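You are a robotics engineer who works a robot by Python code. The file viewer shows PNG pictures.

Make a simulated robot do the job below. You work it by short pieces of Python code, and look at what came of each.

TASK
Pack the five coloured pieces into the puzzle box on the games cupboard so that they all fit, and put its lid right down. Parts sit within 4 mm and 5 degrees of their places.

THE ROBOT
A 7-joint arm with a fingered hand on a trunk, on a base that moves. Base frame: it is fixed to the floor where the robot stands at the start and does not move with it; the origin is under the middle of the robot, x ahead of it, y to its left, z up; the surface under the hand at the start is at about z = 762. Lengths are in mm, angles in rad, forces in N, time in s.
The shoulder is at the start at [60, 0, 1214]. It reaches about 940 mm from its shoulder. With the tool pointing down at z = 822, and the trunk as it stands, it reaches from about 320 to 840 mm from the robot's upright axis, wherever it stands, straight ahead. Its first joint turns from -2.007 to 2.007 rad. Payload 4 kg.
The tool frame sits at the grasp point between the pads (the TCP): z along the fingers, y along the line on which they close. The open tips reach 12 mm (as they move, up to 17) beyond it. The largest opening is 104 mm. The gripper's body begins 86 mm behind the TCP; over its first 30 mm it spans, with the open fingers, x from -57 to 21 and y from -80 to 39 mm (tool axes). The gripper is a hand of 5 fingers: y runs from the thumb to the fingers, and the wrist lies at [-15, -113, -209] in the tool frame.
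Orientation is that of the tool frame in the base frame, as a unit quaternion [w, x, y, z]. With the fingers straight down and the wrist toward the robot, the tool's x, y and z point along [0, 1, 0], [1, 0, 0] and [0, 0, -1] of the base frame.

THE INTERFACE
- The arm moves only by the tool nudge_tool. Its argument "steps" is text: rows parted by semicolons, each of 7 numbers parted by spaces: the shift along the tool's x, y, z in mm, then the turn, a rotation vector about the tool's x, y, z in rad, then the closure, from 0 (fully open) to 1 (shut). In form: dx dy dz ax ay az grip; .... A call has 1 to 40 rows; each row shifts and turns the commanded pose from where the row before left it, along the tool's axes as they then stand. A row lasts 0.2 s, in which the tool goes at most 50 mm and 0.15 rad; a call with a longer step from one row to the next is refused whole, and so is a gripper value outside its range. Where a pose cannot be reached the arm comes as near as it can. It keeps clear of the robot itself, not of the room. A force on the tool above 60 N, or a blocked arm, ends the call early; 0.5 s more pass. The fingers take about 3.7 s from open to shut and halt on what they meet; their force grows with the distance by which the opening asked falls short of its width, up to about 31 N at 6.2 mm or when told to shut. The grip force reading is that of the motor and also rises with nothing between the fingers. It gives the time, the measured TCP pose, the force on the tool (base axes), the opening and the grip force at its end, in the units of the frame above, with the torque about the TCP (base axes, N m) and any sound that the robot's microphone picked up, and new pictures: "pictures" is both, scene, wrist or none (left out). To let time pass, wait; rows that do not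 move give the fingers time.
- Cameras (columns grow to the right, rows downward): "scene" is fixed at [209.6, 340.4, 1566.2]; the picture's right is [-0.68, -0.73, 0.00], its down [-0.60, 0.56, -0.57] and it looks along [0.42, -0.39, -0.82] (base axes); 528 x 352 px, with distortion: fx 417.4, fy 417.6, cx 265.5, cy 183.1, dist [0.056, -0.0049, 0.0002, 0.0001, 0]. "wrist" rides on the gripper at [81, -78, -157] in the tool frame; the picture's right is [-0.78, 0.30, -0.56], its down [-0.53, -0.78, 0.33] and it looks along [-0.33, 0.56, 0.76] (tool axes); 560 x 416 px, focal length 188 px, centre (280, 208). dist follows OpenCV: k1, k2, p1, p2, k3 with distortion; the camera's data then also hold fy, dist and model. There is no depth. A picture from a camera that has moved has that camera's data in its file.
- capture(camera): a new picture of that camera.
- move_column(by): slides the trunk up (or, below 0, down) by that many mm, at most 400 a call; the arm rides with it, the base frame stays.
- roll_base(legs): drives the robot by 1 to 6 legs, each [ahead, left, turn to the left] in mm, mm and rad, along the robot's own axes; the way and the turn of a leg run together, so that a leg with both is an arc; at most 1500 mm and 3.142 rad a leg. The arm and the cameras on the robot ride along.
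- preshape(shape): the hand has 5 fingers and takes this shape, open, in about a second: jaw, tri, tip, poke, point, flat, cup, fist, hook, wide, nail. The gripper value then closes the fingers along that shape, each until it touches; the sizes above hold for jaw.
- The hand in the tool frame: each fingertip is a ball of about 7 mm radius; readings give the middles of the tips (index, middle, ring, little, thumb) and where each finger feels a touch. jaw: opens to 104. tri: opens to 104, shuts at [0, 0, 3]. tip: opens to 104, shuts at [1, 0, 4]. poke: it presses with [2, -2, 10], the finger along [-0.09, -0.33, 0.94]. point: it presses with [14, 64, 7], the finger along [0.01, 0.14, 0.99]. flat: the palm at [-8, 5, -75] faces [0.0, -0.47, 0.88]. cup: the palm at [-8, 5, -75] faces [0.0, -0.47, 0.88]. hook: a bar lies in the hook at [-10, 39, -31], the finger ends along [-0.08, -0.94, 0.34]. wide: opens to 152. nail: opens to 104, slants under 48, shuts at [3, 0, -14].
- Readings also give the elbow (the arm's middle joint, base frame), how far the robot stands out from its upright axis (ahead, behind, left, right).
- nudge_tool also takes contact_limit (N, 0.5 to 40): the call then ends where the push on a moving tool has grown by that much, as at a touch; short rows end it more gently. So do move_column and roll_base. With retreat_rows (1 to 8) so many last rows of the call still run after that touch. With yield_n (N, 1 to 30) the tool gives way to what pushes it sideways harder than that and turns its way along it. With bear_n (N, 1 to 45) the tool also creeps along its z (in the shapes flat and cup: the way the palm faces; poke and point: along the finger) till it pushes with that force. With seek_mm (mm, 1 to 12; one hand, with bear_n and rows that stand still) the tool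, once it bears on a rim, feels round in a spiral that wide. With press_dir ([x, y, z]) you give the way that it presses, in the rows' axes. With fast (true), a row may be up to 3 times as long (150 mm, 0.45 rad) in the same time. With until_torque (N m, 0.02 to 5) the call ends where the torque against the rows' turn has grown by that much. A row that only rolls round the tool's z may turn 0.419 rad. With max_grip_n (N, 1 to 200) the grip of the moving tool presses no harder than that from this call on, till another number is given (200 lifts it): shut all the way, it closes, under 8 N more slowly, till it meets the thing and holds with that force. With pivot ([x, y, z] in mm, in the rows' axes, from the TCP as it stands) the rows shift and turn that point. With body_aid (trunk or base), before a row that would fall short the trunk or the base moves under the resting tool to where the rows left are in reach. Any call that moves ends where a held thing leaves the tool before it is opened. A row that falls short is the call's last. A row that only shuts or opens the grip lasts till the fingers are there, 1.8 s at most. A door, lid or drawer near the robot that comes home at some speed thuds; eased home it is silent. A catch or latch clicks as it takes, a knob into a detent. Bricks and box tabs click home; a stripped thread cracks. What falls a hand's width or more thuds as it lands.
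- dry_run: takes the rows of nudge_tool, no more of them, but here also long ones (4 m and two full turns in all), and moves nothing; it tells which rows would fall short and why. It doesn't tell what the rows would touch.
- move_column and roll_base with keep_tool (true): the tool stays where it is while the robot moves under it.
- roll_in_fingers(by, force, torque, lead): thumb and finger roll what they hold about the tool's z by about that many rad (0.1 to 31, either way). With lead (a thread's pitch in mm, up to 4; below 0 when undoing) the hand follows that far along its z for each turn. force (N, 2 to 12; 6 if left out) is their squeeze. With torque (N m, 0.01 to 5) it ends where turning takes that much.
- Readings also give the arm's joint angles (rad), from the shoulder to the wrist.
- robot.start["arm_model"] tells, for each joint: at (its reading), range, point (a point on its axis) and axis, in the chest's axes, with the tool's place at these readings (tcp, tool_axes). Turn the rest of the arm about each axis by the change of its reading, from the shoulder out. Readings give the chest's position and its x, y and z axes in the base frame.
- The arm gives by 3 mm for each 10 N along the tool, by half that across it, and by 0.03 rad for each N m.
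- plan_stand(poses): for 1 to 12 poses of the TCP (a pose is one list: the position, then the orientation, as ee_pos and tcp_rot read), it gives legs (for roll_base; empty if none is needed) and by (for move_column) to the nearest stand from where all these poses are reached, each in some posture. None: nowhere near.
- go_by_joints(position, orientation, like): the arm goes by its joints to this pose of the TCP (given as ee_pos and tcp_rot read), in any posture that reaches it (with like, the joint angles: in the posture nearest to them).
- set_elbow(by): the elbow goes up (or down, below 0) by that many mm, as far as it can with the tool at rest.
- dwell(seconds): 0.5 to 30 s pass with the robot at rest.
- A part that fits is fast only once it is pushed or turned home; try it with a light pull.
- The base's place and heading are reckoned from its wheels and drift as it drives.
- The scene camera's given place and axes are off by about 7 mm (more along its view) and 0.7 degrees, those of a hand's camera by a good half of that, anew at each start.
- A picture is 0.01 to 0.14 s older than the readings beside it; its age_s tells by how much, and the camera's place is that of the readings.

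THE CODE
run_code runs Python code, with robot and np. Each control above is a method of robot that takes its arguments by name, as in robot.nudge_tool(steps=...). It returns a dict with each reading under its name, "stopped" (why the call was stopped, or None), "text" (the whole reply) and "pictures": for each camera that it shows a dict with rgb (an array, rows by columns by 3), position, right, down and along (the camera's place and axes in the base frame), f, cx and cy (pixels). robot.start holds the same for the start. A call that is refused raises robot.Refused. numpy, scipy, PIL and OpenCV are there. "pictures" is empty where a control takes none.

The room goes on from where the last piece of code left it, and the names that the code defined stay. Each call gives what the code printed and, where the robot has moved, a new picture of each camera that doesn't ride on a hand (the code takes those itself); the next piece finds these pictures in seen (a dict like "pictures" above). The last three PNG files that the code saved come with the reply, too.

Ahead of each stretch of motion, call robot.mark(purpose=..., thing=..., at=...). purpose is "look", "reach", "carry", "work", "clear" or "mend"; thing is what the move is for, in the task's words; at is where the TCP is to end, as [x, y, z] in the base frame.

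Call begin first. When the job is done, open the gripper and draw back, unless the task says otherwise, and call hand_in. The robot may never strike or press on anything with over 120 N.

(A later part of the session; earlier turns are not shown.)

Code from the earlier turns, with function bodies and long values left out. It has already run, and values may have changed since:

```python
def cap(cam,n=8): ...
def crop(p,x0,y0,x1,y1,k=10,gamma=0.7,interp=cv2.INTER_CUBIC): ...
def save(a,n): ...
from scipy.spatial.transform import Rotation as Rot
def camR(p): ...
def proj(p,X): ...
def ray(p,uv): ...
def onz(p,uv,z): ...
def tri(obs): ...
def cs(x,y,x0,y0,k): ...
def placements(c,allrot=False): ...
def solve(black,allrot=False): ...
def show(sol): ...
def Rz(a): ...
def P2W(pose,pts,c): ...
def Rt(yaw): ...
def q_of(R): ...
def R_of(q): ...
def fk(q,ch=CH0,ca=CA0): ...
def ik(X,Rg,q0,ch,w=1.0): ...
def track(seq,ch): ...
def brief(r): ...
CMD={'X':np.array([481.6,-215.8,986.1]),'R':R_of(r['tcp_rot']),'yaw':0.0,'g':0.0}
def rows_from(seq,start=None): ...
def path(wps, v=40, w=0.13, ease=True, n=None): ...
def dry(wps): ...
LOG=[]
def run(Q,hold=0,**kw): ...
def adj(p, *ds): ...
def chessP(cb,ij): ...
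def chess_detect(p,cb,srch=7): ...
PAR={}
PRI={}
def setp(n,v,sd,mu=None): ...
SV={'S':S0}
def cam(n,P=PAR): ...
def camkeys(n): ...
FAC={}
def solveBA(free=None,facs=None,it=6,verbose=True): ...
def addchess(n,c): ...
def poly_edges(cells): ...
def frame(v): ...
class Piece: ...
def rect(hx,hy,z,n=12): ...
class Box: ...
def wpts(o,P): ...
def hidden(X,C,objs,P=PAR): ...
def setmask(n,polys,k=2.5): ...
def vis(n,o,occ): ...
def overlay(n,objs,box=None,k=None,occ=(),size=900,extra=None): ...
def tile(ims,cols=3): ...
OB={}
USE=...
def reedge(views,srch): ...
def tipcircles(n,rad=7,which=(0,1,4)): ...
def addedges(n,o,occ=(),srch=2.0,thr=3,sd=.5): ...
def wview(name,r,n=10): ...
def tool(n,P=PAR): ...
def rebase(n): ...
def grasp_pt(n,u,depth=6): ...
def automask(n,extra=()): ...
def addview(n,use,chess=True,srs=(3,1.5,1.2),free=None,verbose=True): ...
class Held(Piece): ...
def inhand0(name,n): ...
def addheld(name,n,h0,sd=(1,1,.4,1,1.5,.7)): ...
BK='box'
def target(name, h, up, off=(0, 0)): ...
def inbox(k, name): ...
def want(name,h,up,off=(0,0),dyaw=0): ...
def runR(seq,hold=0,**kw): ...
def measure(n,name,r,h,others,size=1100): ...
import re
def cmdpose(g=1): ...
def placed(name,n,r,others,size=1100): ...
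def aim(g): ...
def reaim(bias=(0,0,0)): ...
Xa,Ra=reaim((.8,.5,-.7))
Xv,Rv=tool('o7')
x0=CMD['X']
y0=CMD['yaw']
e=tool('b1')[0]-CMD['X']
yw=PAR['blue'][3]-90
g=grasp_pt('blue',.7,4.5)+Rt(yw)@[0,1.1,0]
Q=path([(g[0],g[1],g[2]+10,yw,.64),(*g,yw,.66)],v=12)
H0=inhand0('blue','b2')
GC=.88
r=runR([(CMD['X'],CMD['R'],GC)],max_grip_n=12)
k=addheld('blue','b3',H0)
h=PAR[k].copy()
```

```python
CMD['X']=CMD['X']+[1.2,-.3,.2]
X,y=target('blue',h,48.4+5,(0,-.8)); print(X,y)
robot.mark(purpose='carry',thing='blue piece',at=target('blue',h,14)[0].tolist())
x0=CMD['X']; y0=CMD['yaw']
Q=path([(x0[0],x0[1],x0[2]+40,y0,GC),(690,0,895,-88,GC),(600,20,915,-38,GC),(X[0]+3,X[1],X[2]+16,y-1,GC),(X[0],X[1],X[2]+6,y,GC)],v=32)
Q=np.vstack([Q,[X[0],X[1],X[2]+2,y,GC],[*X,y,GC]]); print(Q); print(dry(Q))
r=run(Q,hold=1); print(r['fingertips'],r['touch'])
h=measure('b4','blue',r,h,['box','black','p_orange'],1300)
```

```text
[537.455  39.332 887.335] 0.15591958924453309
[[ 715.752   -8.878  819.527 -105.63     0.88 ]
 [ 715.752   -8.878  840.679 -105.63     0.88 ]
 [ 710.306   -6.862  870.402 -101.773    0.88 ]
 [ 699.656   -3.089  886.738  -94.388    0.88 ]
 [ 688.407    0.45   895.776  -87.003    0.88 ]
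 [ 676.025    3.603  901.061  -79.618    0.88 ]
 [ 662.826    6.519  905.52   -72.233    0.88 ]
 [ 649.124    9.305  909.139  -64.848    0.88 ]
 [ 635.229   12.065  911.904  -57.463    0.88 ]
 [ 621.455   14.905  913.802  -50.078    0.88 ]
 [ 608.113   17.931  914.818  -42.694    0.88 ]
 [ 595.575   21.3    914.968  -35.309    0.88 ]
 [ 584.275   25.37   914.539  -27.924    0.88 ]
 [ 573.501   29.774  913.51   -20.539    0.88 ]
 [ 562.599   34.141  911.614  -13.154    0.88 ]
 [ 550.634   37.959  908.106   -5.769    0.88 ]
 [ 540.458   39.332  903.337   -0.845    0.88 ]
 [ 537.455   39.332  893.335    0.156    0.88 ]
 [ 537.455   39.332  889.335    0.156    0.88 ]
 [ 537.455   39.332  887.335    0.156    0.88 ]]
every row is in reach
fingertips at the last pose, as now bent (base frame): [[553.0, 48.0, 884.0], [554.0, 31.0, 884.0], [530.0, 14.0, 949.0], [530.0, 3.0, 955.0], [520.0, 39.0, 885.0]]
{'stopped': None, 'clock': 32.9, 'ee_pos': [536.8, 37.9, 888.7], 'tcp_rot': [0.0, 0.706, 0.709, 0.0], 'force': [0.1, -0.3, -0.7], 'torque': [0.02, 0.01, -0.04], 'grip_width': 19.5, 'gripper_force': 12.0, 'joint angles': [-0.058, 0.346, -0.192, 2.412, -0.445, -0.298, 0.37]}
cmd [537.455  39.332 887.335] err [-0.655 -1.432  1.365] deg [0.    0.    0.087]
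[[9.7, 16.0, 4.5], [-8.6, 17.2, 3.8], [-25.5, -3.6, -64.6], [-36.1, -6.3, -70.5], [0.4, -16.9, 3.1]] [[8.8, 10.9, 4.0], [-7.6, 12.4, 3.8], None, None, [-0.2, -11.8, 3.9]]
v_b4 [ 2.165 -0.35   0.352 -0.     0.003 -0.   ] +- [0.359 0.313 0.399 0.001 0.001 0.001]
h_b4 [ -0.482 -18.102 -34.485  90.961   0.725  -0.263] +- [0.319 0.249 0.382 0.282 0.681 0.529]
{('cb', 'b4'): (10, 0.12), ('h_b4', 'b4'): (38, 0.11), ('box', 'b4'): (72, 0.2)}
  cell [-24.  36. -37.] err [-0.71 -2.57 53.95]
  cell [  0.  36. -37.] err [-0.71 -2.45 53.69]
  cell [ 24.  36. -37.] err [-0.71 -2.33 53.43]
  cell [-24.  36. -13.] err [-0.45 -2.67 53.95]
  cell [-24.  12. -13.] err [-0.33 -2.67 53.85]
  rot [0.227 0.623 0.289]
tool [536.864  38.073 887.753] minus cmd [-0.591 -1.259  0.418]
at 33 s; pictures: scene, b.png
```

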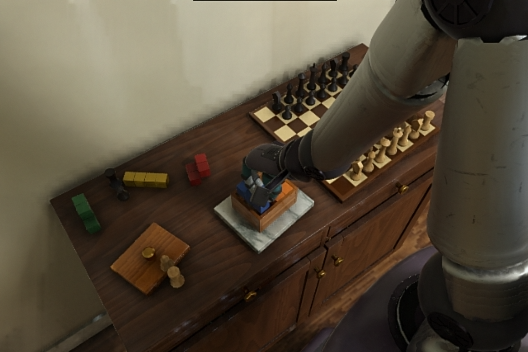

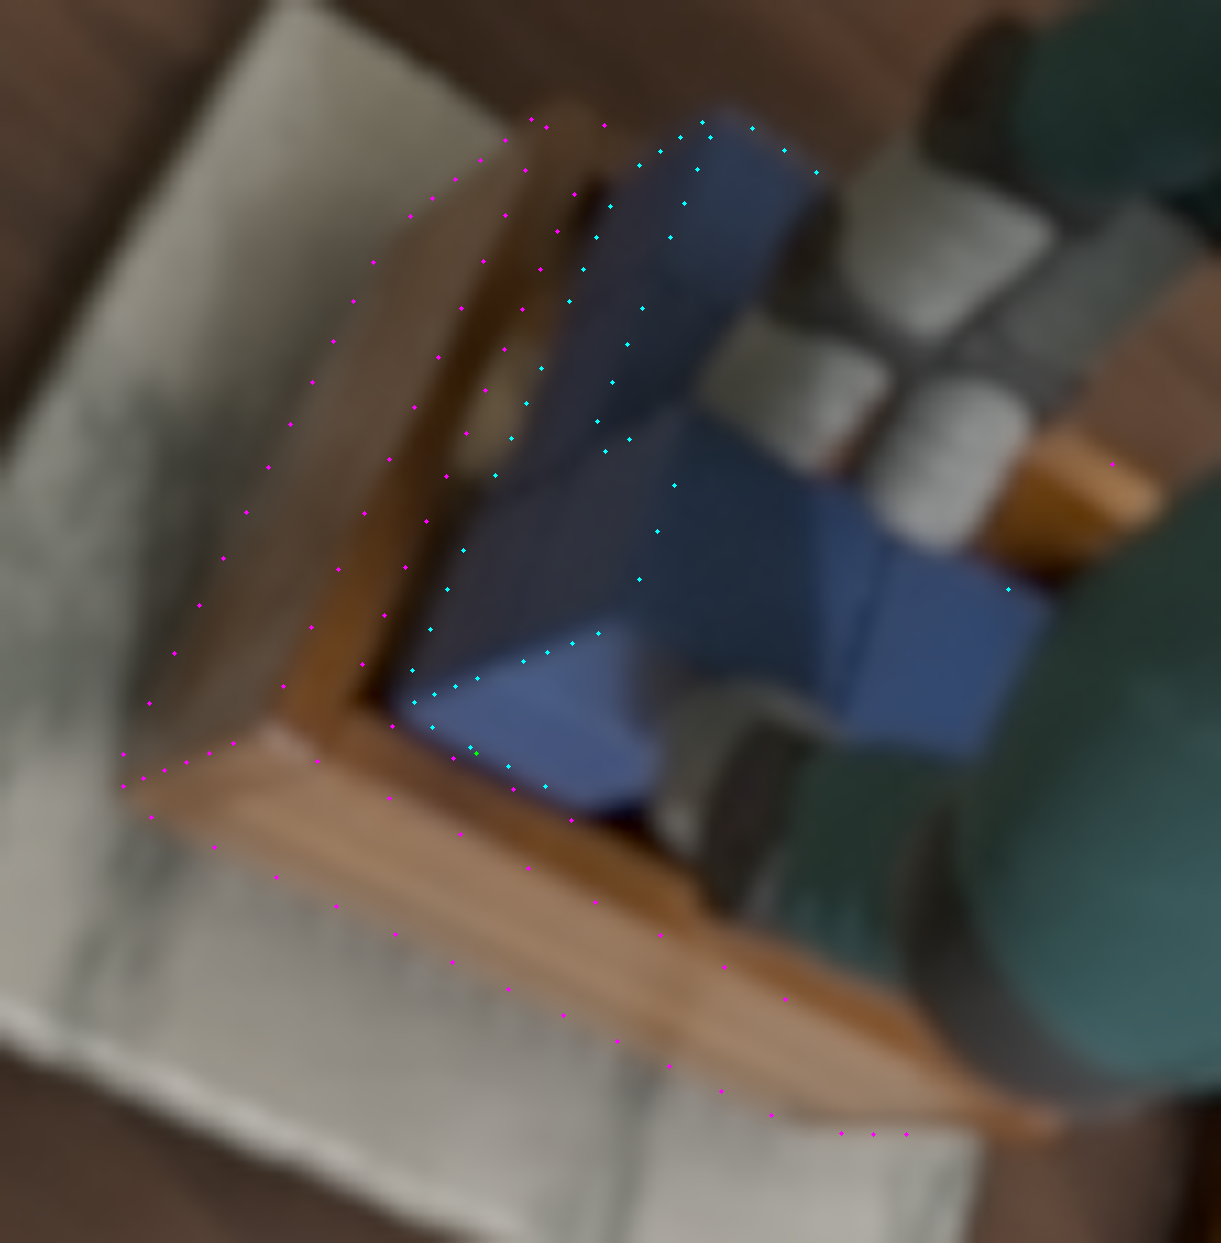

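```python
def full(n=None):
    solveBA(it=2,verbose=False)
    if n: reedge([n],1.2); solveBA(it=2,verbose=False)
    print('M',PAR['M'],'box',PAR[BK],PAR['bdim'],PAR['dim'],PAR['tab'])
full('b4'); inbox('h_b4','blue'); h=PAR['h_b4'].copy()
Xa,Ra,e=aim(GC); Xv,Rv=tool('b4'); print(Xv-Xa,np.degrees(Rot.from_matrix(Rv@Ra.T).as_rotvec()))
rebase('b4')
seq=[(*want('blue',h,u,o),GC) for u,o in [(52.5,(0,-1.2)),(51,(0,-.8)),(49.5,(0,-.8)),(48,(0,-.8)),(46,(0,-.8)),(43,(0,-.7)),(39,(0,-.4)),(35,(0,-.1)),(31,(0,.2)),(28,(0,.3))]]
r=runR(seq,hold=2,contact_limit=2)
h=measure('b5','blue',r,h,['box','black','p_orange'],1200)
```

```text
M [-2.057 -1.173 -1.483  0.     0.004 -0.002] box [560.802  11.215 835.597   0.826] [73.041 97.181  6.783 53.818] [24.096  0.495] [762.063]
  cell [-24.  36. -37.] err [-0.87 -2.48 54.45]
  cell [  0.  36. -37.] err [-0.87 -2.38 54.19]
  cell [ 24.  36. -37.] err [-0.88 -2.29 53.93]
  cell [-24.  36. -13.] err [-0.61 -2.56 54.45]
  cell [-24.  12. -13.] err [-0.52 -2.56 54.37]
  rot [0.206 0.623 0.221]
[-0.269 -0.26  -0.28 ] [0.056 0.004 0.018]
rebase [536.368  38.591 887.656] 0.12234422195644026 [-0.019 -0.076]
{'stopped': None, 'clock': 35.6, 'ee_pos': [537.1, 40.8, 863.1], 'tcp_rot': [0.003, 0.709, 0.705, 0.004], 'force': [0.8, -1.0, -0.9], 'torque': [0.0, 0.02, 0.05], 'grip_width': 19.2, 'gripper_force': 11.6, 'joint angles': [-0.124, 0.461, -0.244, 2.417, -0.346, -0.422, 0.318]}
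cmd [536.802  41.495 861.23 ] err [ 0.298 -0.695  1.87 ] deg [ 0.299  0.134 -0.224]
mean force [0.18, -0.52, -0.45]
fingertips [[9.7, 16.0, 4.5], [-8.6, 17.2, 3.8], [-25.5, -3.6, -64.6], [-36.1, -6.3, -70.5], [0.4, -16.9, 3.1]]
touch [[8.3, 10.6, 3.4], [-8.8, 12.7, 4.0], None, None, [0.6, -11.8, 3.7]]
v_b5 [ 0.422 -0.365  0.569 -0.     0.001  0.001] +- [0.345 0.327 0.417 0.001 0.001 0.001]
h_b5 [ -1.052 -17.096 -34.602  91.894   1.148   0.051] +- [0.441 0.396 0.384 0.378 0.619 0.66 ]
{('cb', 'b5'): (4, 0.08), ('h_b5', 'b5'): (19, 0.14), ('box', 'b5'): (54, 0.21)}
  cell [-24.  36. -37.] err [-0.9   1.71 28.65]
  cell [  0.  36. -37.] err [-0.9   1.97 28.47]
  cell [ 24.  36. -37.] err [-0.91  2.23 28.28]
  cell [-24.  36. -13.] err [-0.72  1.7  28.65]
  cell [-24.  12. -13.] err [-0.46  1.7  28.64]
  rot [0.014 0.439 0.622]
tool [536.723  41.602 862.079] minus cmd [-0.079  0.107  0.85 ]
at 36 s; pictures: scene, b.png
```

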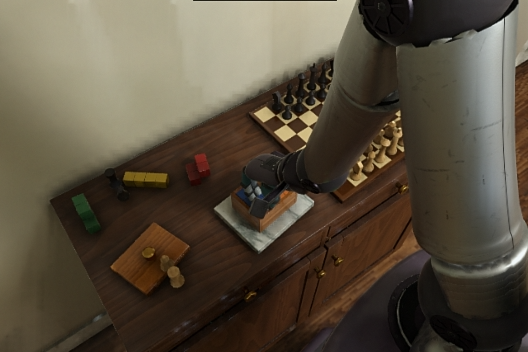

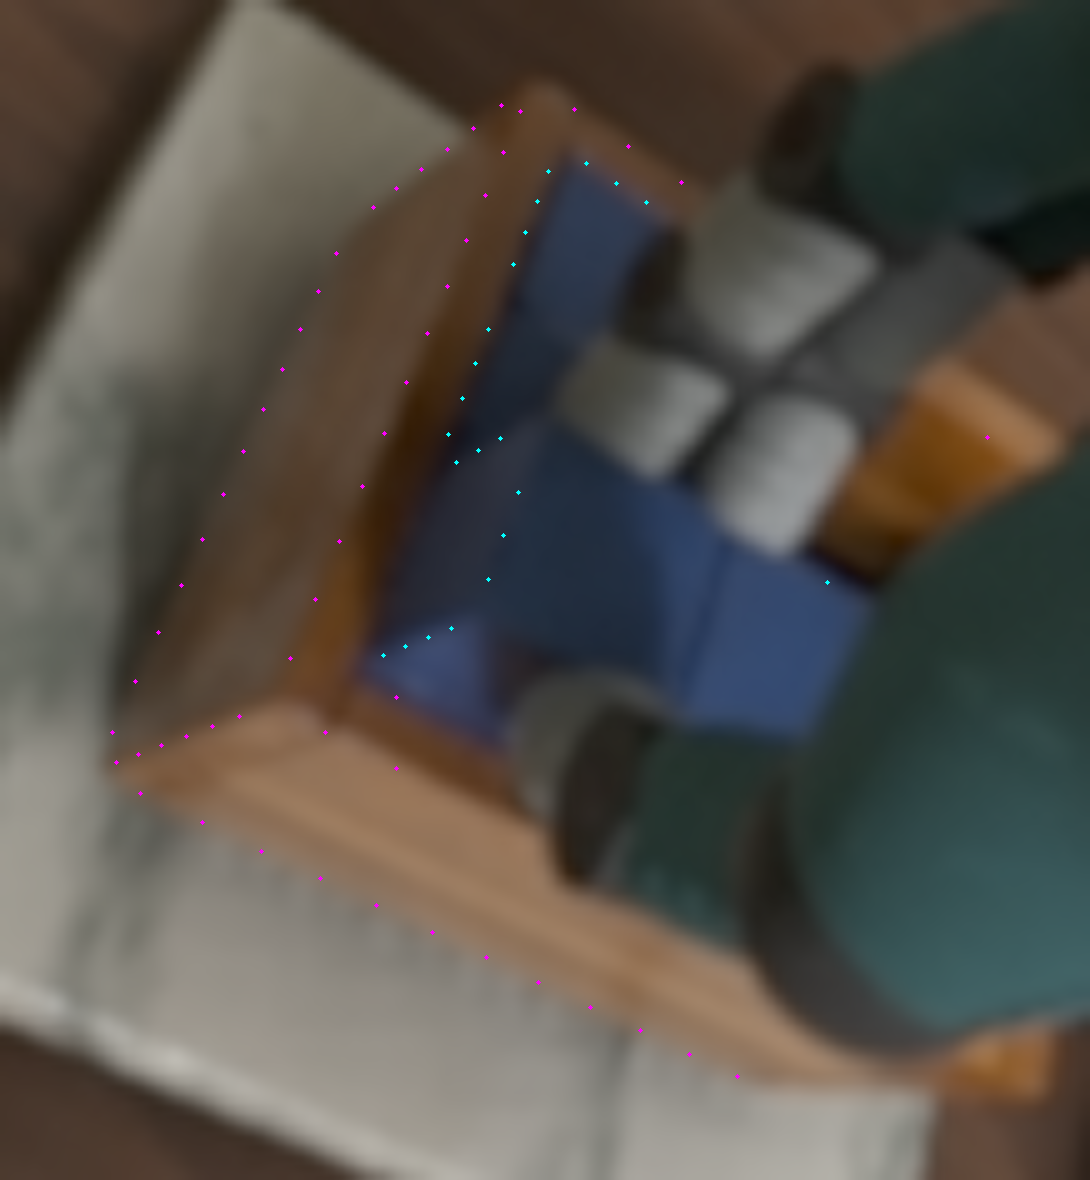

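```python
h=PAR['h_b4'].copy(); FAC.pop(('h_b5','b5')); FAC.pop(('box','b5'))
seq=[(*want('blue',h,u,(0.1,.3)),GC) for u in (26,24.5,23,21.5,19.5,17,15,13.7)]
r=runR(seq,hold=2,contact_limit=2)
def check(n,name,r,h,others,size=1100):
    wview(n,r); k=addheld(name,n,h,(.15,.15,.1,.15,.2,.2)); addview(n,[k]+list(others),free=['v_'+n,k],srs=(3,2,1.2))
    inbox(k,name); print('tool',tool(n)[0],'minus cmd',tool(n)[0]-CMD['X'])
    save(overlay(n,[OB[a] for a in USE[n]],size=size),'b.png'); FAC.pop((k,n),None)
check('b6','blue',r,h,['box','black','p_orange'])
```

```text
{'stopped': "stopped in row 10: the force on the tool changed by as much as was asked; the commanded pose now lies on the row's line, as far along as the tool got", 'clock': 38.1, 'ee_pos': [536.9, 41.1, 849.4], 'tcp_rot': [0.003, 0.709, 0.705, 0.004], 'force': [0.0, -1.0, -0.8], 'torque': [-0.02, -0.01, 0.04], 'grip_width': 18.7, 'gripper_force': 11.7, 'joint angles': [-0.133, 0.518, -0.25, 2.41, -0.321, -0.471, 0.305]}
cmd [536.902  41.496 846.93 ] err [-0.002 -0.396  2.47 ] deg [ 0.299  0.134 -0.224]
mean force [-0.17, -1.5, 1.19]
fingertips [[9.7, 16.0, 4.5], [-8.0, 16.2, 3.4], [-25.5, -3.6, -64.6], [-36.1, -6.3, -70.5], [0.3, -17.8, 3.2]]
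touch [[8.5, 10.9, 3.7], [-9.3, 10.7, 3.8], None, None, [-0.1, -11.7, 2.2]]
v_b6 [ 0.217  0.652 -0.137 -0.001  0.001 -0.001] +- [0.318 0.311 0.405 0.001 0.001 0.001]
h_b6 [ -0.608 -18.13  -34.522  90.941   0.701  -0.082] +- [0.138 0.137 0.099 0.145 0.193 0.184]
{('cb', 'b6'): (4, 0.23), ('h_b6', 'b6'): (9, 0.52), ('box', 'b6'): (64, 0.19)}
  cell [-24.  36. -37.] err [ 0.75  1.07 15.75]
  cell [  0.  36. -37.] err [ 0.75  0.96 15.71]
  cell [ 24.  36. -37.] err [ 0.75  0.86 15.67]
  cell [-24.  36. -13.] err [ 0.79  1.01 15.75]
  cell [-24.  12. -13.] err [ 0.68  1.01 15.69]
  rot [ 0.148  0.093 -0.251]
tool [537.618  42.029 849.034] minus cmd [0.716 0.532 2.105]
at 38 s; pictures: scene, b.png
```

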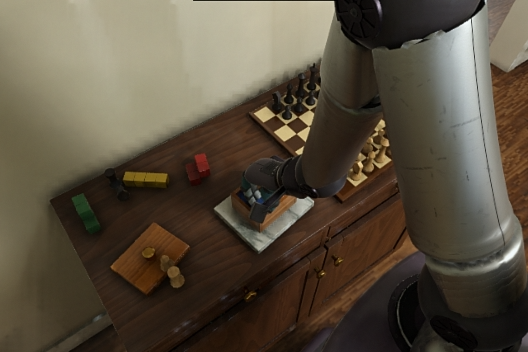

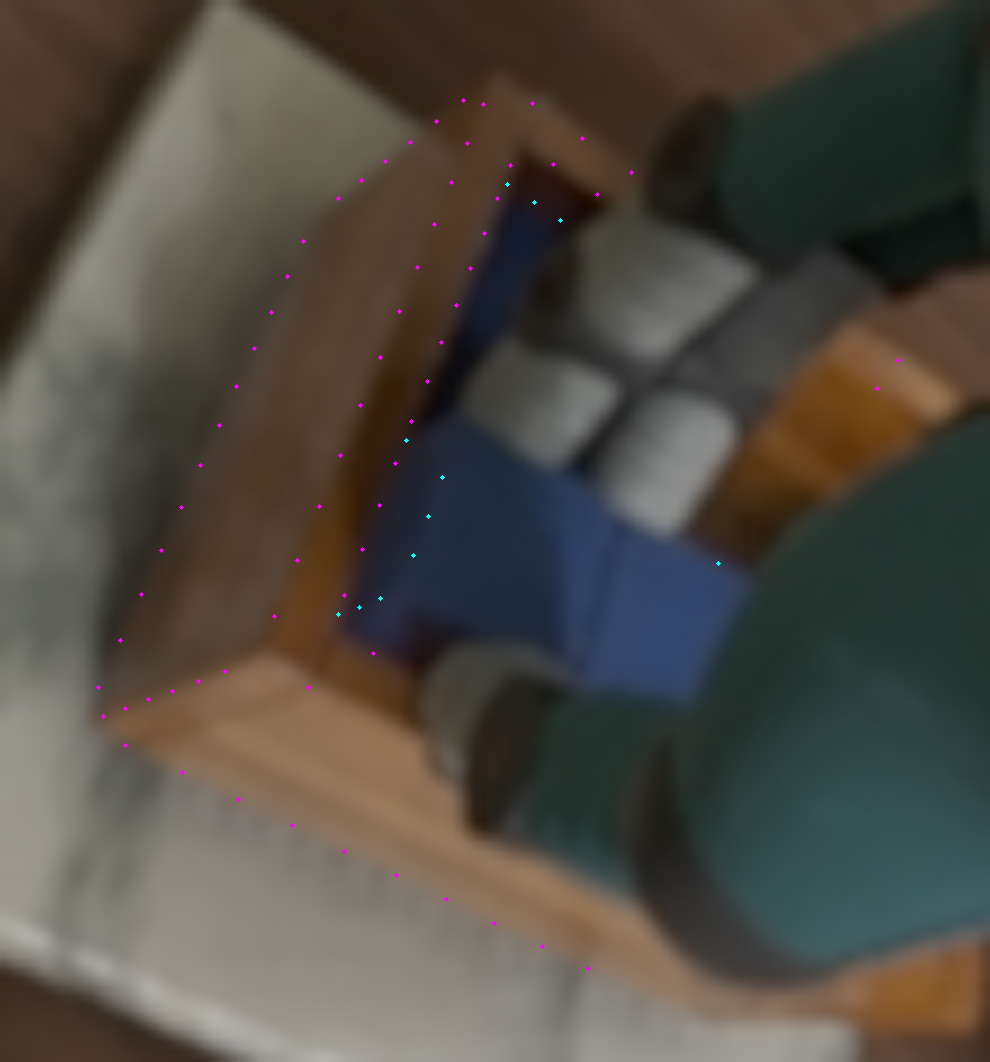

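```python
reaim()
robot.mark(purpose='clear',thing='blue piece',at=(CMD['X']+[0,0,30]).tolist())
r=runR([(CMD['X'],CMD['R'],.70)])
placed('blue','b7',r,['box','black','p_orange'])
```

```text
aim [537.467  41.933 848.207] tilt [ 0.061 -0.746 -0.248] fit 0.35296308210183336 was [536.902  41.496 846.93 ]
{'stopped': None, 'clock': 39.5, 'ee_pos': [536.8, 41.5, 849.0], 'tcp_rot': [0.003, 0.709, 0.705, 0.004], 'force': [0.3, 0.3, 0.5], 'torque': [0.01, 0.02, -0.01], 'grip_width': 31.9, 'gripper_force': 0.0, 'joint angles': [-0.133, 0.52, -0.25, 2.41, -0.321, -0.475, 0.305]}
cmd [537.467  41.933 848.207] err [-0.667 -0.433  0.793] deg [0.02  0.179 0.023]
mean force [0.11, -0.41, -0.11]
fingertips [[10.2, 22.7, 4.4], [-9.5, 22.4, 4.0], [-24.5, -6.1, -58.6], [-36.7, -8.2, -62.8], [-1.0, -24.2, 3.4]]
v_b7 [ 0.172  0.633 -0.122 -0.001  0.001 -0.001] +- [0.314 0.313 0.402 0.001 0.001 0.001]
p_blue [537.512  23.464 798.794  90.621   0.239   0.1  ] +- [0.639 0.845 0.493 0.902 0.944 0.893]
{('cb', 'b7'): (4, 0.24), ('p_blue', 'b7'): (12, 0.08), ('box', 'b7'): (59, 0.2)}
  cell [-24.  36. -37.] err [ 0.97  0.58 -0.05]
  cell [  0.  36. -37.] err [ 0.97  0.5  -0.15]
  cell [ 24.  36. -37.] err [ 0.97  0.41 -0.25]
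  cell [-24.  36. -13.] err [ 1.07  0.63 -0.05]
  cell [-24.  12. -13.] err [ 0.99  0.63 -0.  ]
  rot [-0.099  0.24  -0.205]
at 39 s; pictures: scene, b.png
```

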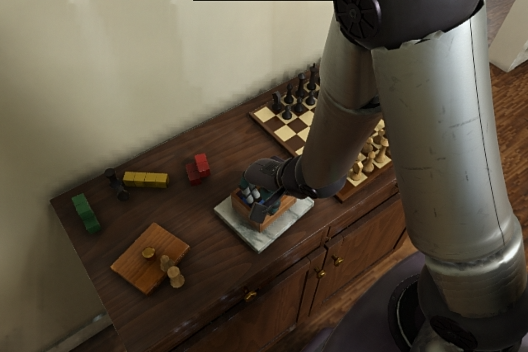

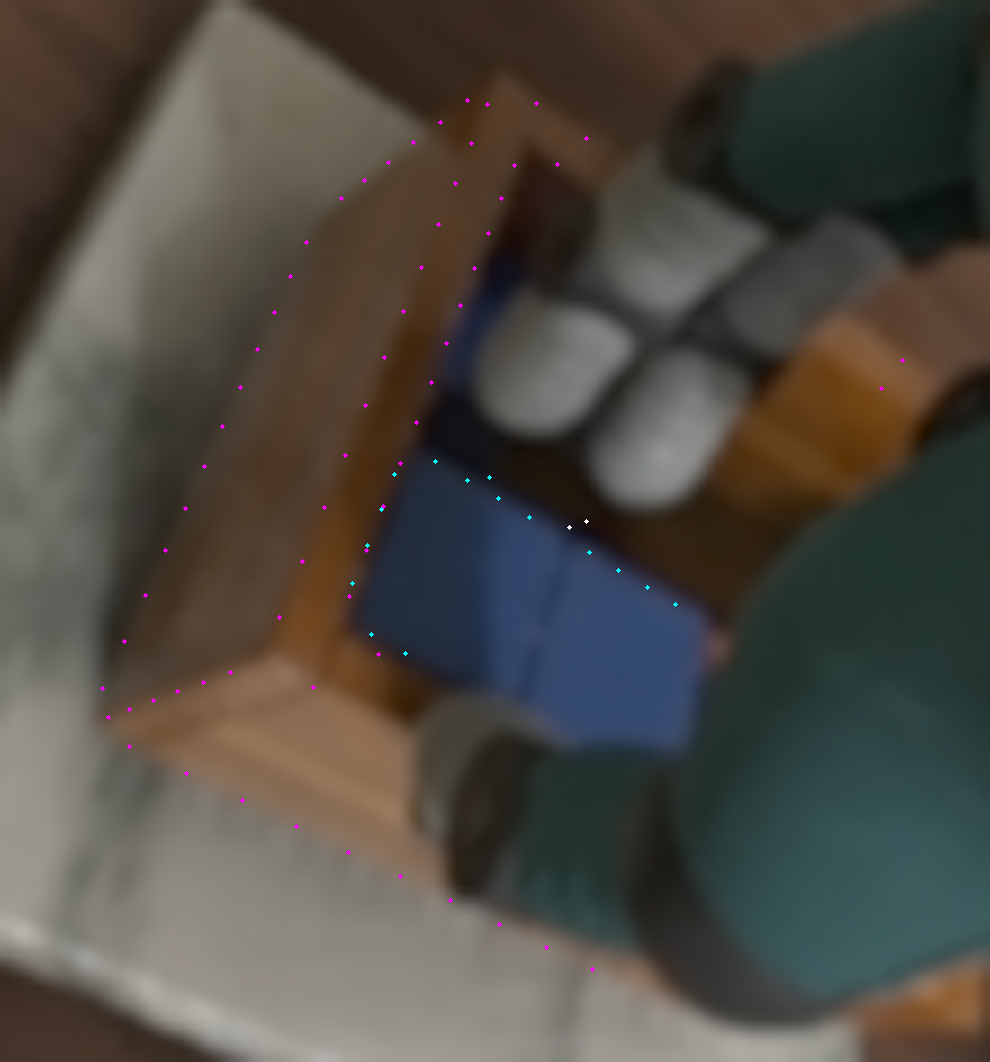

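```python
pS=cam('S')
print('rook',onz(pS,np.array([345,553])/3-.5,765),onz(cam('a2'),np.array([290,42])/2.5-.5,767),'top',tri([(pS,np.array([330,516])/3-.5),(cam('a0'),cs(543,175,50,0,7))]))
print('pawn',onz(pS,np.array([370,586])/3-.5,765),onz(cam('a2'),np.array([244,52])/2.5-.5,767))
print('back edge',onz(pS,np.array([(150,603),(1088,130)])/3-.5,762))
yw=PAR['green'][3]+90; g=grasp_pt('green',1.3,4.5)+Rt(yw)@[0,.5,0]; print(g,yw)
x0=CMD['X']; y0=CMD['yaw']
Q=path([(x0[0]+5,x0[1]+4,x0[2]+22,y0+1,.69),(680,170,895,45,.62),(g[0]-5,g[1]-5,g[2]+58,yw-1,.58),(g[0],g[1],g[2]+32,yw,.58)],v=36)
Q=np.vstack([Q,[g[0],g[1],g[2]+27,yw,.58]]); print(Q)
print(dry(list(Q)+[(*g,yw,.6),(g[0],g[1],890,yw,.6),(690,170,915,130,.6),(561,30,900,181,.6),(561,30,845,181,.6)]))
```

```text
rook [[839.838 215.425 765.   ]] [[847.288 231.927 767.   ]] top (array([827.361, 215.335, 824.412]), [array([0. , 0.1]), array([ 0.1, -0.1])])
pawn [[801.493 217.942 765.   ]] [[801.435 233.429 767.   ]]
back edge [[ 899.276  341.589  762.   ]
 [ 782.642 -594.982  762.   ]]
[805.21  300.59  808.016] 79.46224802083916
[[539.279  43.352 859.385  -0.018   0.696]
 [549.977  52.192 875.414   2.563   0.682]
 [572.717  71.83  883.921   9.632   0.666]
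 [593.941  90.587 888.455  16.715   0.655]
 [614.86  109.364 891.409  23.799   0.646]
 [635.904 128.543 893.375  30.882   0.637]
 [657.453 148.54  894.567  37.966   0.629]
 [680.163 170.158 895.     45.049   0.62 ]
 [704.122 194.15  894.046  52.098   0.611]
 [727.794 218.755 891.57   58.909   0.602]
 [751.14  243.468 887.565  65.497   0.593]
 [774.148 268.037 881.37   71.829   0.586]
 [796.232 291.499 870.13   77.561   0.58 ]
 [803.819 299.219 851.259  79.217   0.58 ]
 [805.21  300.59  840.016  79.462   0.58 ]
 [805.21  300.59  835.016  79.462   0.58 ]]
every row is in reach
fingertips at the last pose, as now bent (base frame): [[538.0, 21.0, 841.0], [538.0, 39.0, 841.0], [568.0, 56.0, 903.0], [568.0, 68.0, 908.0], [585.0, 32.0, 842.0]]
at 39 s; pictures: scene
```

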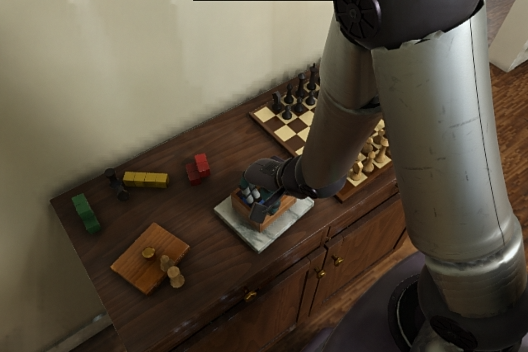

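```python
robot.mark(purpose='reach',thing='green piece',at=g.tolist())
r=run(Q); wview('g1',r); PRI['v_g1']=(np.zeros(6),np.array([1,1,1,.002,.002,.002])); addview('g1',['green'],chess=False,srs=(4,2,1.2)); full('g1')
print(PAR['green'],PAR['v_g1'],tool('g1')[0]-CMD['X'])
save(overlay('g1',[OB[a] for a in USE['g1']],box=(0,0,560,416),k=3),'b.png')
```

```text
{'stopped': None, 'clock': 43.1, 'ee_pos': [806.3, 300.2, 834.3], 'tcp_rot': [-0.003, 0.089, 0.996, -0.004], 'force': [1.7, 0.2, -0.2], 'torque': [-0.02, 0.01, -0.02], 'grip_width': 42.0, 'gripper_force': 0.0, 'joint angles': [0.197, 1.543, 1.349, 0.833, -0.887, 0.99, -0.962]}
cmd [805.21  300.59  835.016] err [ 1.09  -0.39  -0.716] deg [-0.425  0.384  0.325]
v_g1 [ 0.014  1.134 -0.179 -0.002 -0.    -0.   ] +- [0.448 0.425 0.704 0.002 0.002 0.002]
{('green', 'g1'): (62, 0.2)}
M [-2.048 -1.115 -1.534 -0.     0.005 -0.002] box [560.767  11.374 835.764   0.837] [73.125 97.168  6.789 53.659] [24.101  0.492] [762.042]
[774.526 306.146 775.    -10.469] [ 0.097  0.783 -0.074 -0.001 -0.    -0.   ] [ 0.338  0.115 -1.679]
at 43 s; pictures: scene, b.png
```

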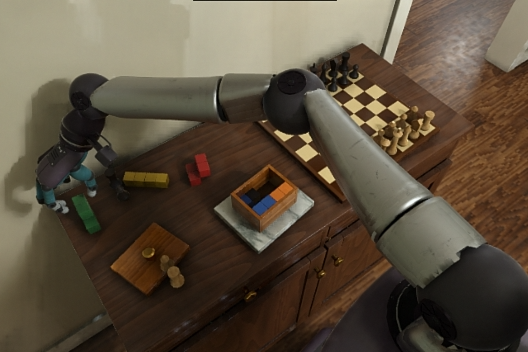

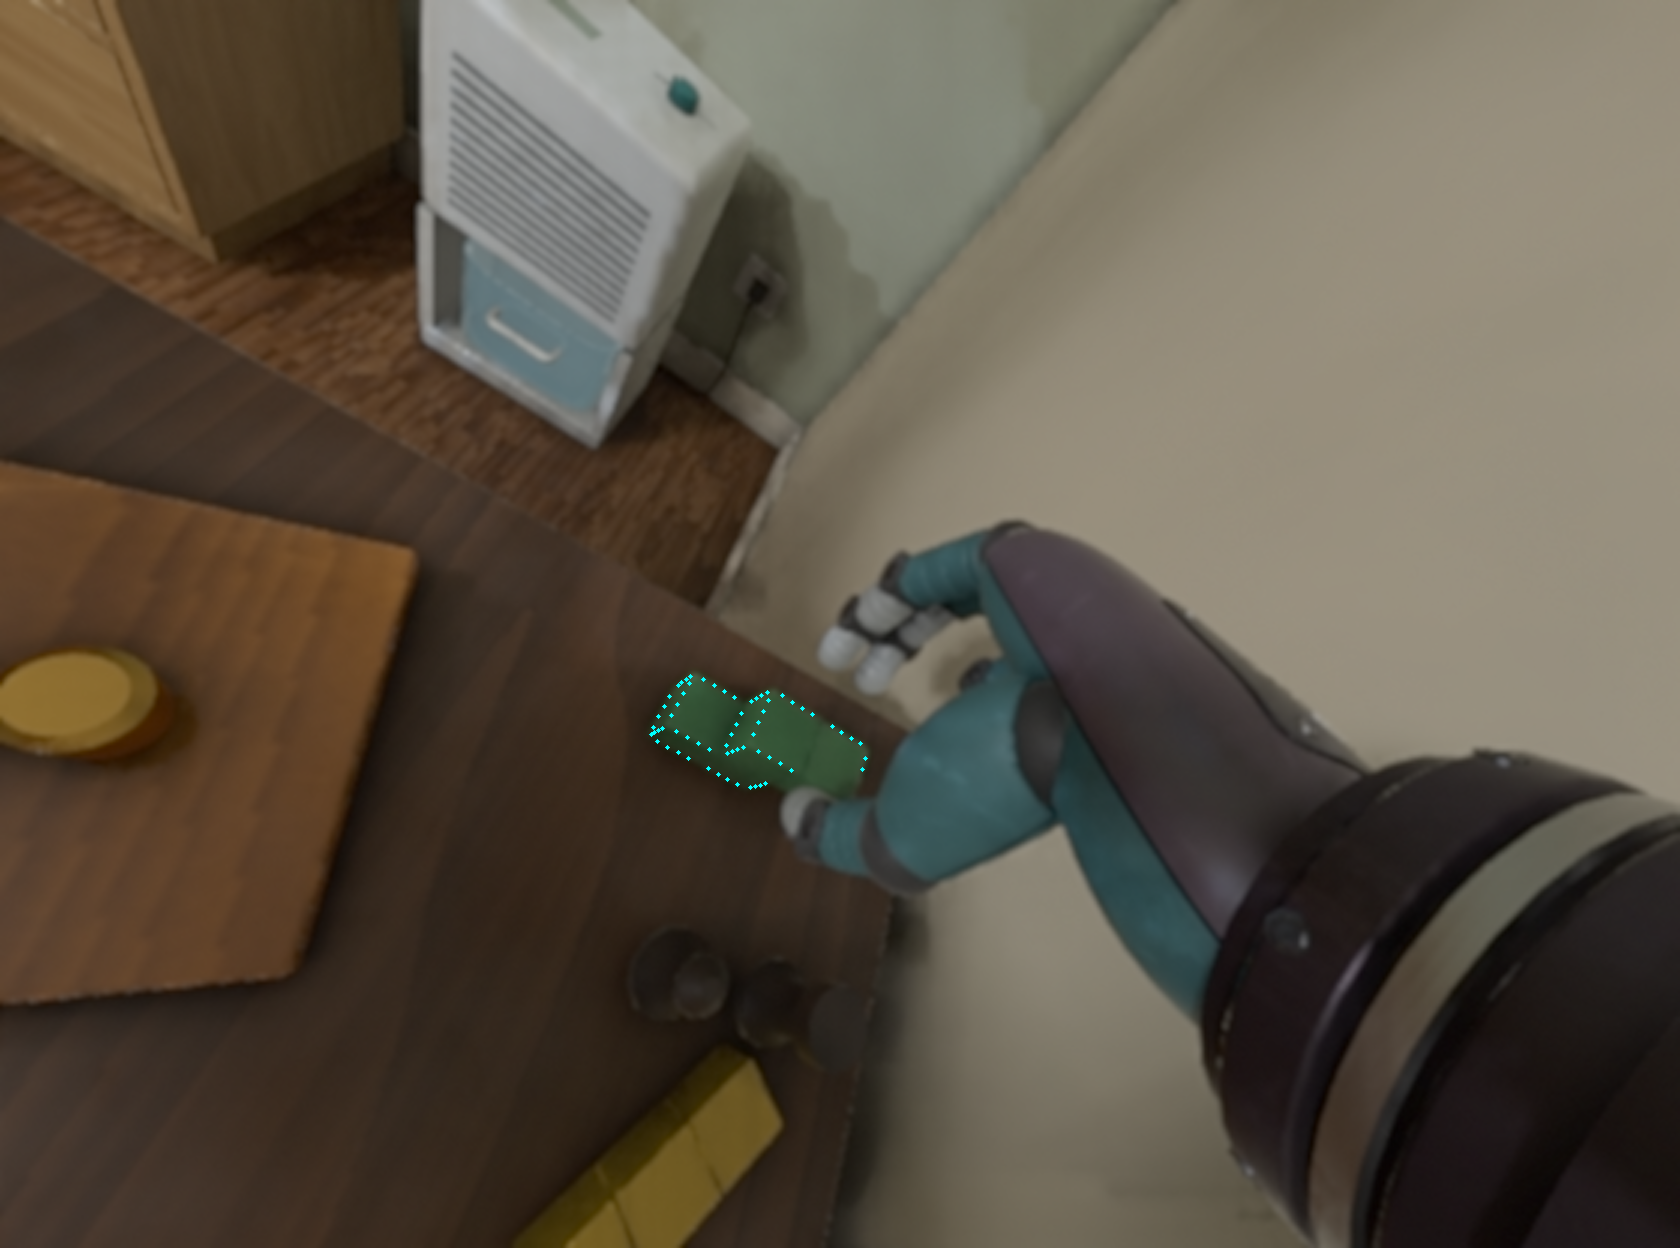

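```python
SV['S2']=cap('scene',12)
setp('box2',PAR['box'],[5,5,.05,3]); OB['box2']=Box('box2'); USE['S2']=['box2','p_orange','p_blue']
for sr in (2,1.2): reedge(['S2'],sr); solveBA(free=['box2','p_orange','p_blue'],it=3,verbose=sr<2)
print(PAR['box2']-PAR['box']); inbox('p_orange','orange'); inbox('p_blue','blue')
save(tile([overlay('S2',[OB[a] for a in USE['S2']],box=(225,158,305,238),k=10),crop(SV['S2'],225,158,305,238,10)],2),'a.png')
for k_ in USE['S2']: FAC.pop((k_,'S2'),None)
addview('g1',['green','yellow'],chess=False,srs=(2,1.2)); full('g1')
e=tool('g1')[0]-CMD['X']; print(e); CMD['X']=CMD['X']+e*.7
yw=PAR['green'][3]+90; g=grasp_pt('green',1.3,4.5)+Rt(yw)@[0,.5,0]; print(g,yw)
Q=path([(g[0],g[1],g[2]+10,yw,.63),(*g,yw,.66)],v=12)
r=run(Q); wview('g2',r); addview('g2',['green','yellow'],chess=False)
H0=inhand0('green','g2'); print(H0, tool('g2')[0]-g)
save(overlay('g2',[OB['green']],size=900),'b.png')
```

```text
box2 [560.68   11.384 835.763   1.103] +- [0.158 0.164 0.05  0.212]
p_orange [536.247  22.69  799.706 -89.585   0.092   0.151] +- [0.368 0.458 0.365 0.572 0.45  0.57 ]
p_blue [537.421  23.411 798.87   90.33   -0.24    0.299] +- [0.619 0.629 0.492 0.612 0.908 0.698]
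{('p_orange', 'o7'): (22, 0.13), ('p_blue', 'b7'): (12, 0.19), ('box2', 'S2'): (137, 0.12), ('p_orange', 'S2'): (24, 0.11), ('p_blue', 'S2'): (23, 0.24)}
[-0.087  0.01  -0.001  0.265]
  cell [-24.  12. -37.] err [-0.35 -0.33  0.74]
  cell [-24. -12. -37.] err [-0.53 -0.33  0.68]
  cell [-24. -36. -37.] err [-0.71 -0.33  0.62]
  cell [-24. -12. -13.] err [-0.57 -0.39  0.68]
  cell [-24. -36. -13.] err [-0.74 -0.39  0.62]
  rot [ 0.151 -0.092 -0.423]
  cell [-24.  36. -37.] err [ 1.05  0.38 -0.22]
  cell [  0.  36. -37.] err [ 1.04  0.16 -0.12]
  cell [ 24.  36. -37.] err [ 1.04 -0.05 -0.02]
  cell [-24.  36. -13.] err [ 0.95  0.5  -0.22]
  cell [-24.  12. -13.] err [ 0.73  0.5  -0.09]
  rot [-0.3   -0.239 -0.507]
v_g1 [ 0.105  0.886  0.256 -0.001 -0.    -0.001] +- [0.409 0.394 0.376 0.002 0.002 0.001]
{('green', 'g1'): (62, 0.2), ('yellow', 'g1'): (32, 0.1)}
M [-2.043 -1.091 -1.499 -0.     0.005 -0.002] box [560.749  11.36  835.767   0.839] [73.128 97.159  6.789 53.645] [24.083  0.48 ] [762.049]
[ 0.493  0.261 -1.861]
[805.393 301.028 808.01 ] 79.51881157855404
{'stopped': None, 'clock': 44.5, 'ee_pos': [803.8, 299.7, 808.4], 'tcp_rot': [-0.001, 0.091, 0.996, -0.005], 'force': [-0.4, -0.4, 0.4], 'torque': [-0.06, 0.03, 0.01], 'grip_width': 33.9, 'gripper_force': 0.0, 'joint angles': [0.188, 1.58, 1.33, 0.82, -0.887, 0.958, -0.984]}
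cmd [805.393 301.028 808.01 ] err [-1.593 -1.328  0.39 ] deg [-0.56   0.166  0.04 ]
v_g2 [ 0.353  0.459  0.361 -0.     0.    -0.   ] +- [0.288 0.28  0.29  0.001 0.001 0.001]
{('green', 'g2'): (52, 0.15), ('yellow', 'g2'): (27, 0.17)}
[ -0.362  30.621 -34.265 -90.106   0.339  -0.161] [-0.454  0.207 -0.224]
at 45 s; pictures: scene, a.png, b.png
```

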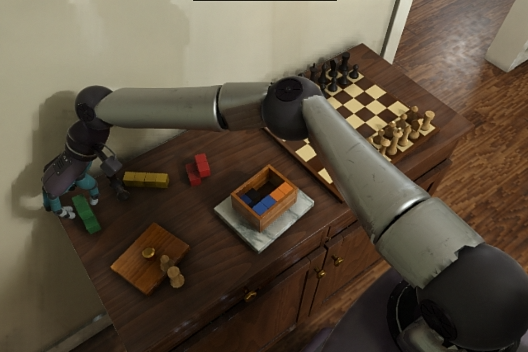

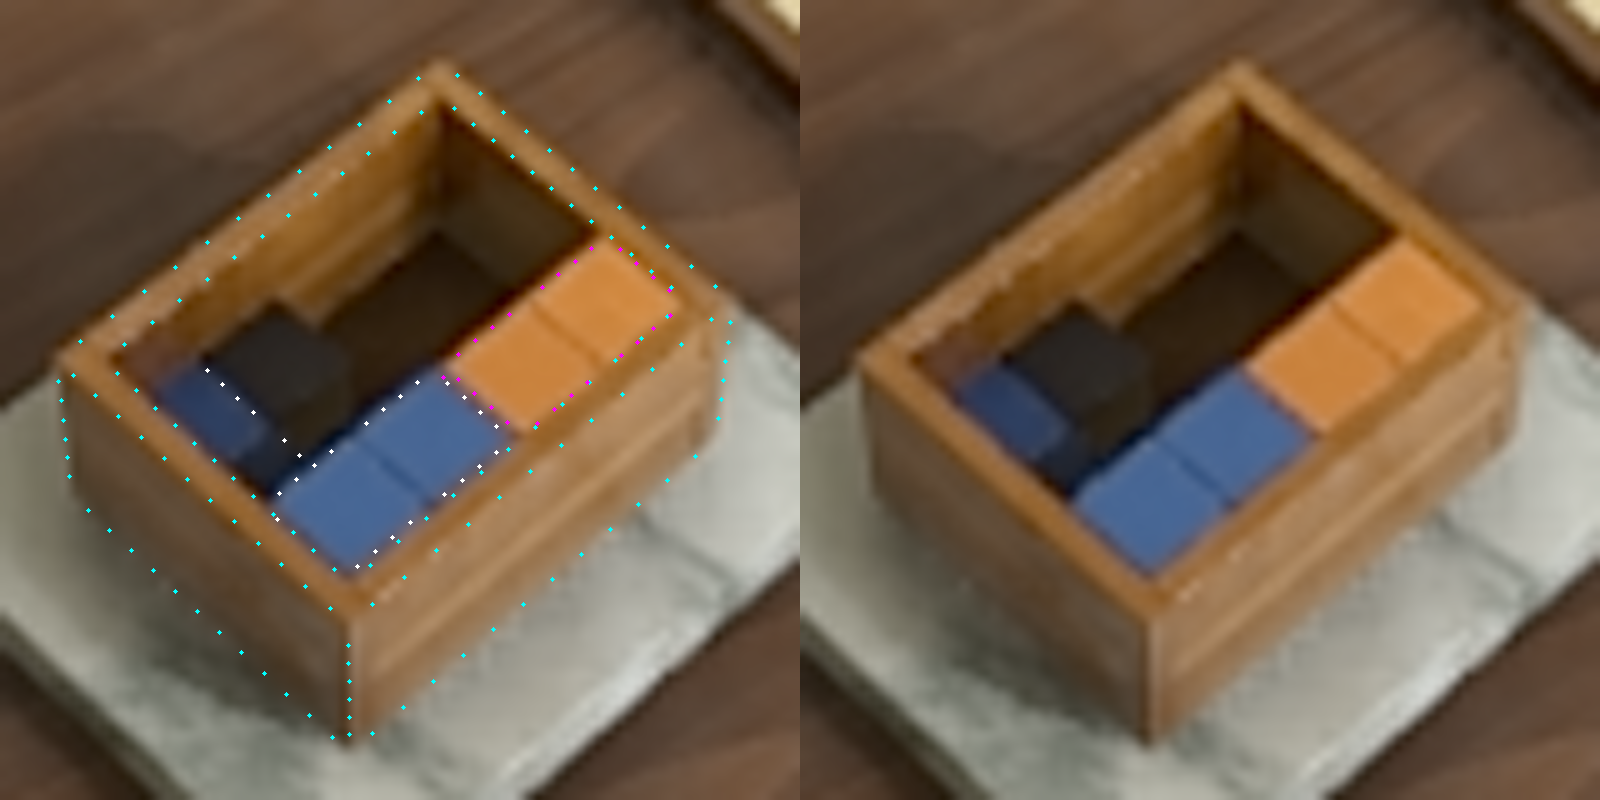

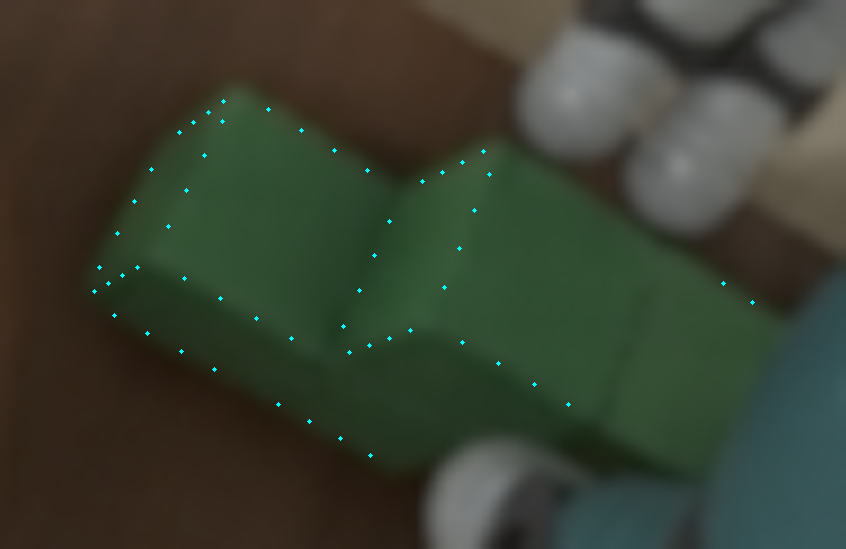

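```python
r=runR([(CMD['X'],CMD['R'],GC)],max_grip_n=12)
wview('g3',r); k=addheld('green','g3',H0); addview('g3',[k,'yellow'],chess=False,free=['v_g3',k]); h=PAR[k].copy()
ok=17<r['grip_width']<23 and all(r['touch'][i] is not None for i in (0,1,4)) and abs(h-H0).max()<2.5
if ok:
    X,y=target('green',h,48.4+5,(2,-1)); print(X,y)
    robot.mark(purpose='carry',thing='green piece',at=target('green',h,14)[0].tolist())
    x0=CMD['X']; y0=CMD['yaw']
    Q=path([(x0[0]-2,x0[1],x0[2]+45,y0,GC),(765,275,898,92,GC),(660,150,918,138,GC),(X[0]+2,X[1]+3,X[2]+16,y-1,GC),(X[0],X[1],X[2]+6,y,GC)],v=36)
    Q=np.vstack([Q,[X[0],X[1],X[2]+2,y,GC],[*X,y,GC]]); d=dry(Q); print(d)
    if d.startswith('every'):
        r=run(Q,hold=1); print(r['fingertips'],r['touch'])
        h=measure('g4','green',r,h,['box','black','p_orange','p_blue'],1300)
```

```text
{'stopped': None, 'clock': 46.1, 'ee_pos': [803.9, 299.8, 808.5], 'tcp_rot': [-0.002, 0.091, 0.996, -0.005], 'force': [0.0, 1.2, 0.6], 'torque': [-0.03, 0.03, -0.05], 'grip_width': 18.2, 'gripper_force': 12.0, 'joint angles': [0.188, 1.58, 1.33, 0.82, -0.887, 0.958, -0.984]}
cmd [805.393 301.028 808.01 ] err [-1.493 -1.228  0.49 ] deg [-0.55   0.281  0.04 ]
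mean force [-0.04, 0.15, -0.18]
fingertips [[9.2, 16.0, 4.0], [-8.8, 15.6, 4.5], [-25.1, -6.4, -61.7], [-35.8, -6.7, -66.7], [-0.3, -18.7, 2.8]]
touch [[8.6, 10.4, 3.9], [-9.3, 10.8, 3.6], None, None, [-0.4, -12.6, 3.3]]
v_g3 [ 0.352  0.282  0.025 -0.     0.    -0.   ] +- [0.326 0.485 0.549 0.001 0.001 0.001]
h_g3 [ -0.749  30.65  -34.226 -90.24    0.315  -0.341] +- [0.212 0.188 0.382 0.465 0.487 0.433]
{('h_g3', 'g3'): (41, 0.11), ('yellow', 'g3'): (27, 0.12)}
[561.546  29.092 886.45 ] 181.07861800512885
every row is in reach
fingertips at the last pose, as now bent (base frame): [[545.0, 20.0, 884.0], [545.0, 38.0, 884.0], [567.0, 55.0, 949.0], [567.0, 66.0, 955.0], [579.0, 30.0, 885.0]]
{'stopped': None, 'clock': 51.3, 'ee_pos': [560.3, 28.4, 886.7], 'tcp_rot': [0.003, 0.713, -0.701, 0.001], 'force': [-0.1, -0.2, -0.8], 'torque': [0.01, 0.01, -0.01], 'grip_width': 18.1, 'gripper_force': 12.1, 'joint angles': [0.745, 1.258, 1.264, 1.559, -0.841, 1.777, -2.457]}
cmd [561.546  29.092 886.45 ] err [-1.246 -0.692  0.25 ] deg [-0.326  0.159 -0.106]
[[9.2, 16.0, 4.0], [-8.8, 15.6, 4.5], [-24.5, -5.2, -65.0], [-37.0, -6.2, -69.4], [-0.3, -18.7, 2.8]] [[9.2, 10.7, 4.7], [-8.9, 11.1, 3.9], None, None, [0.7, -12.8, 2.8]]
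v_g4 [ 0.716  0.552  0.158 -0.001  0.001  0.001] +- [0.23  0.299 0.264 0.001 0.001 0.001]
h_g4 [ -1.385  30.193 -34.337 -90.286  -0.903  -0.916] +- [0.218 0.177 0.386 0.502 0.518 0.476]
{('cb', 'g4'): (6, 0.11), ('h_g4', 'g4'): (41, 0.12), ('box', 'g4'): (97, 0.21), ('black', 'g4'): (7, 0.23), ('p_orange', 'g4'): (25, 0.18), ('p_blue', 'g4'): (6, 0.34)}
  cell [  0. -12. -37.] err [ 0.88  0.98 53.15]
  cell [  0.  12. -37.] err [ 0.98  0.97 53.48]
  cell [  0.  12. -13.] err [ 0.71  0.65 53.48]
  cell [  0.  36. -13.] err [ 0.81  0.65 53.8 ]
  rot [ 0.782 -0.627 -0.228]
tool [560.102  30.6   886.392] minus cmd [-1.444  1.509 -0.058]
at 51 s; pictures: scene, b.png
```

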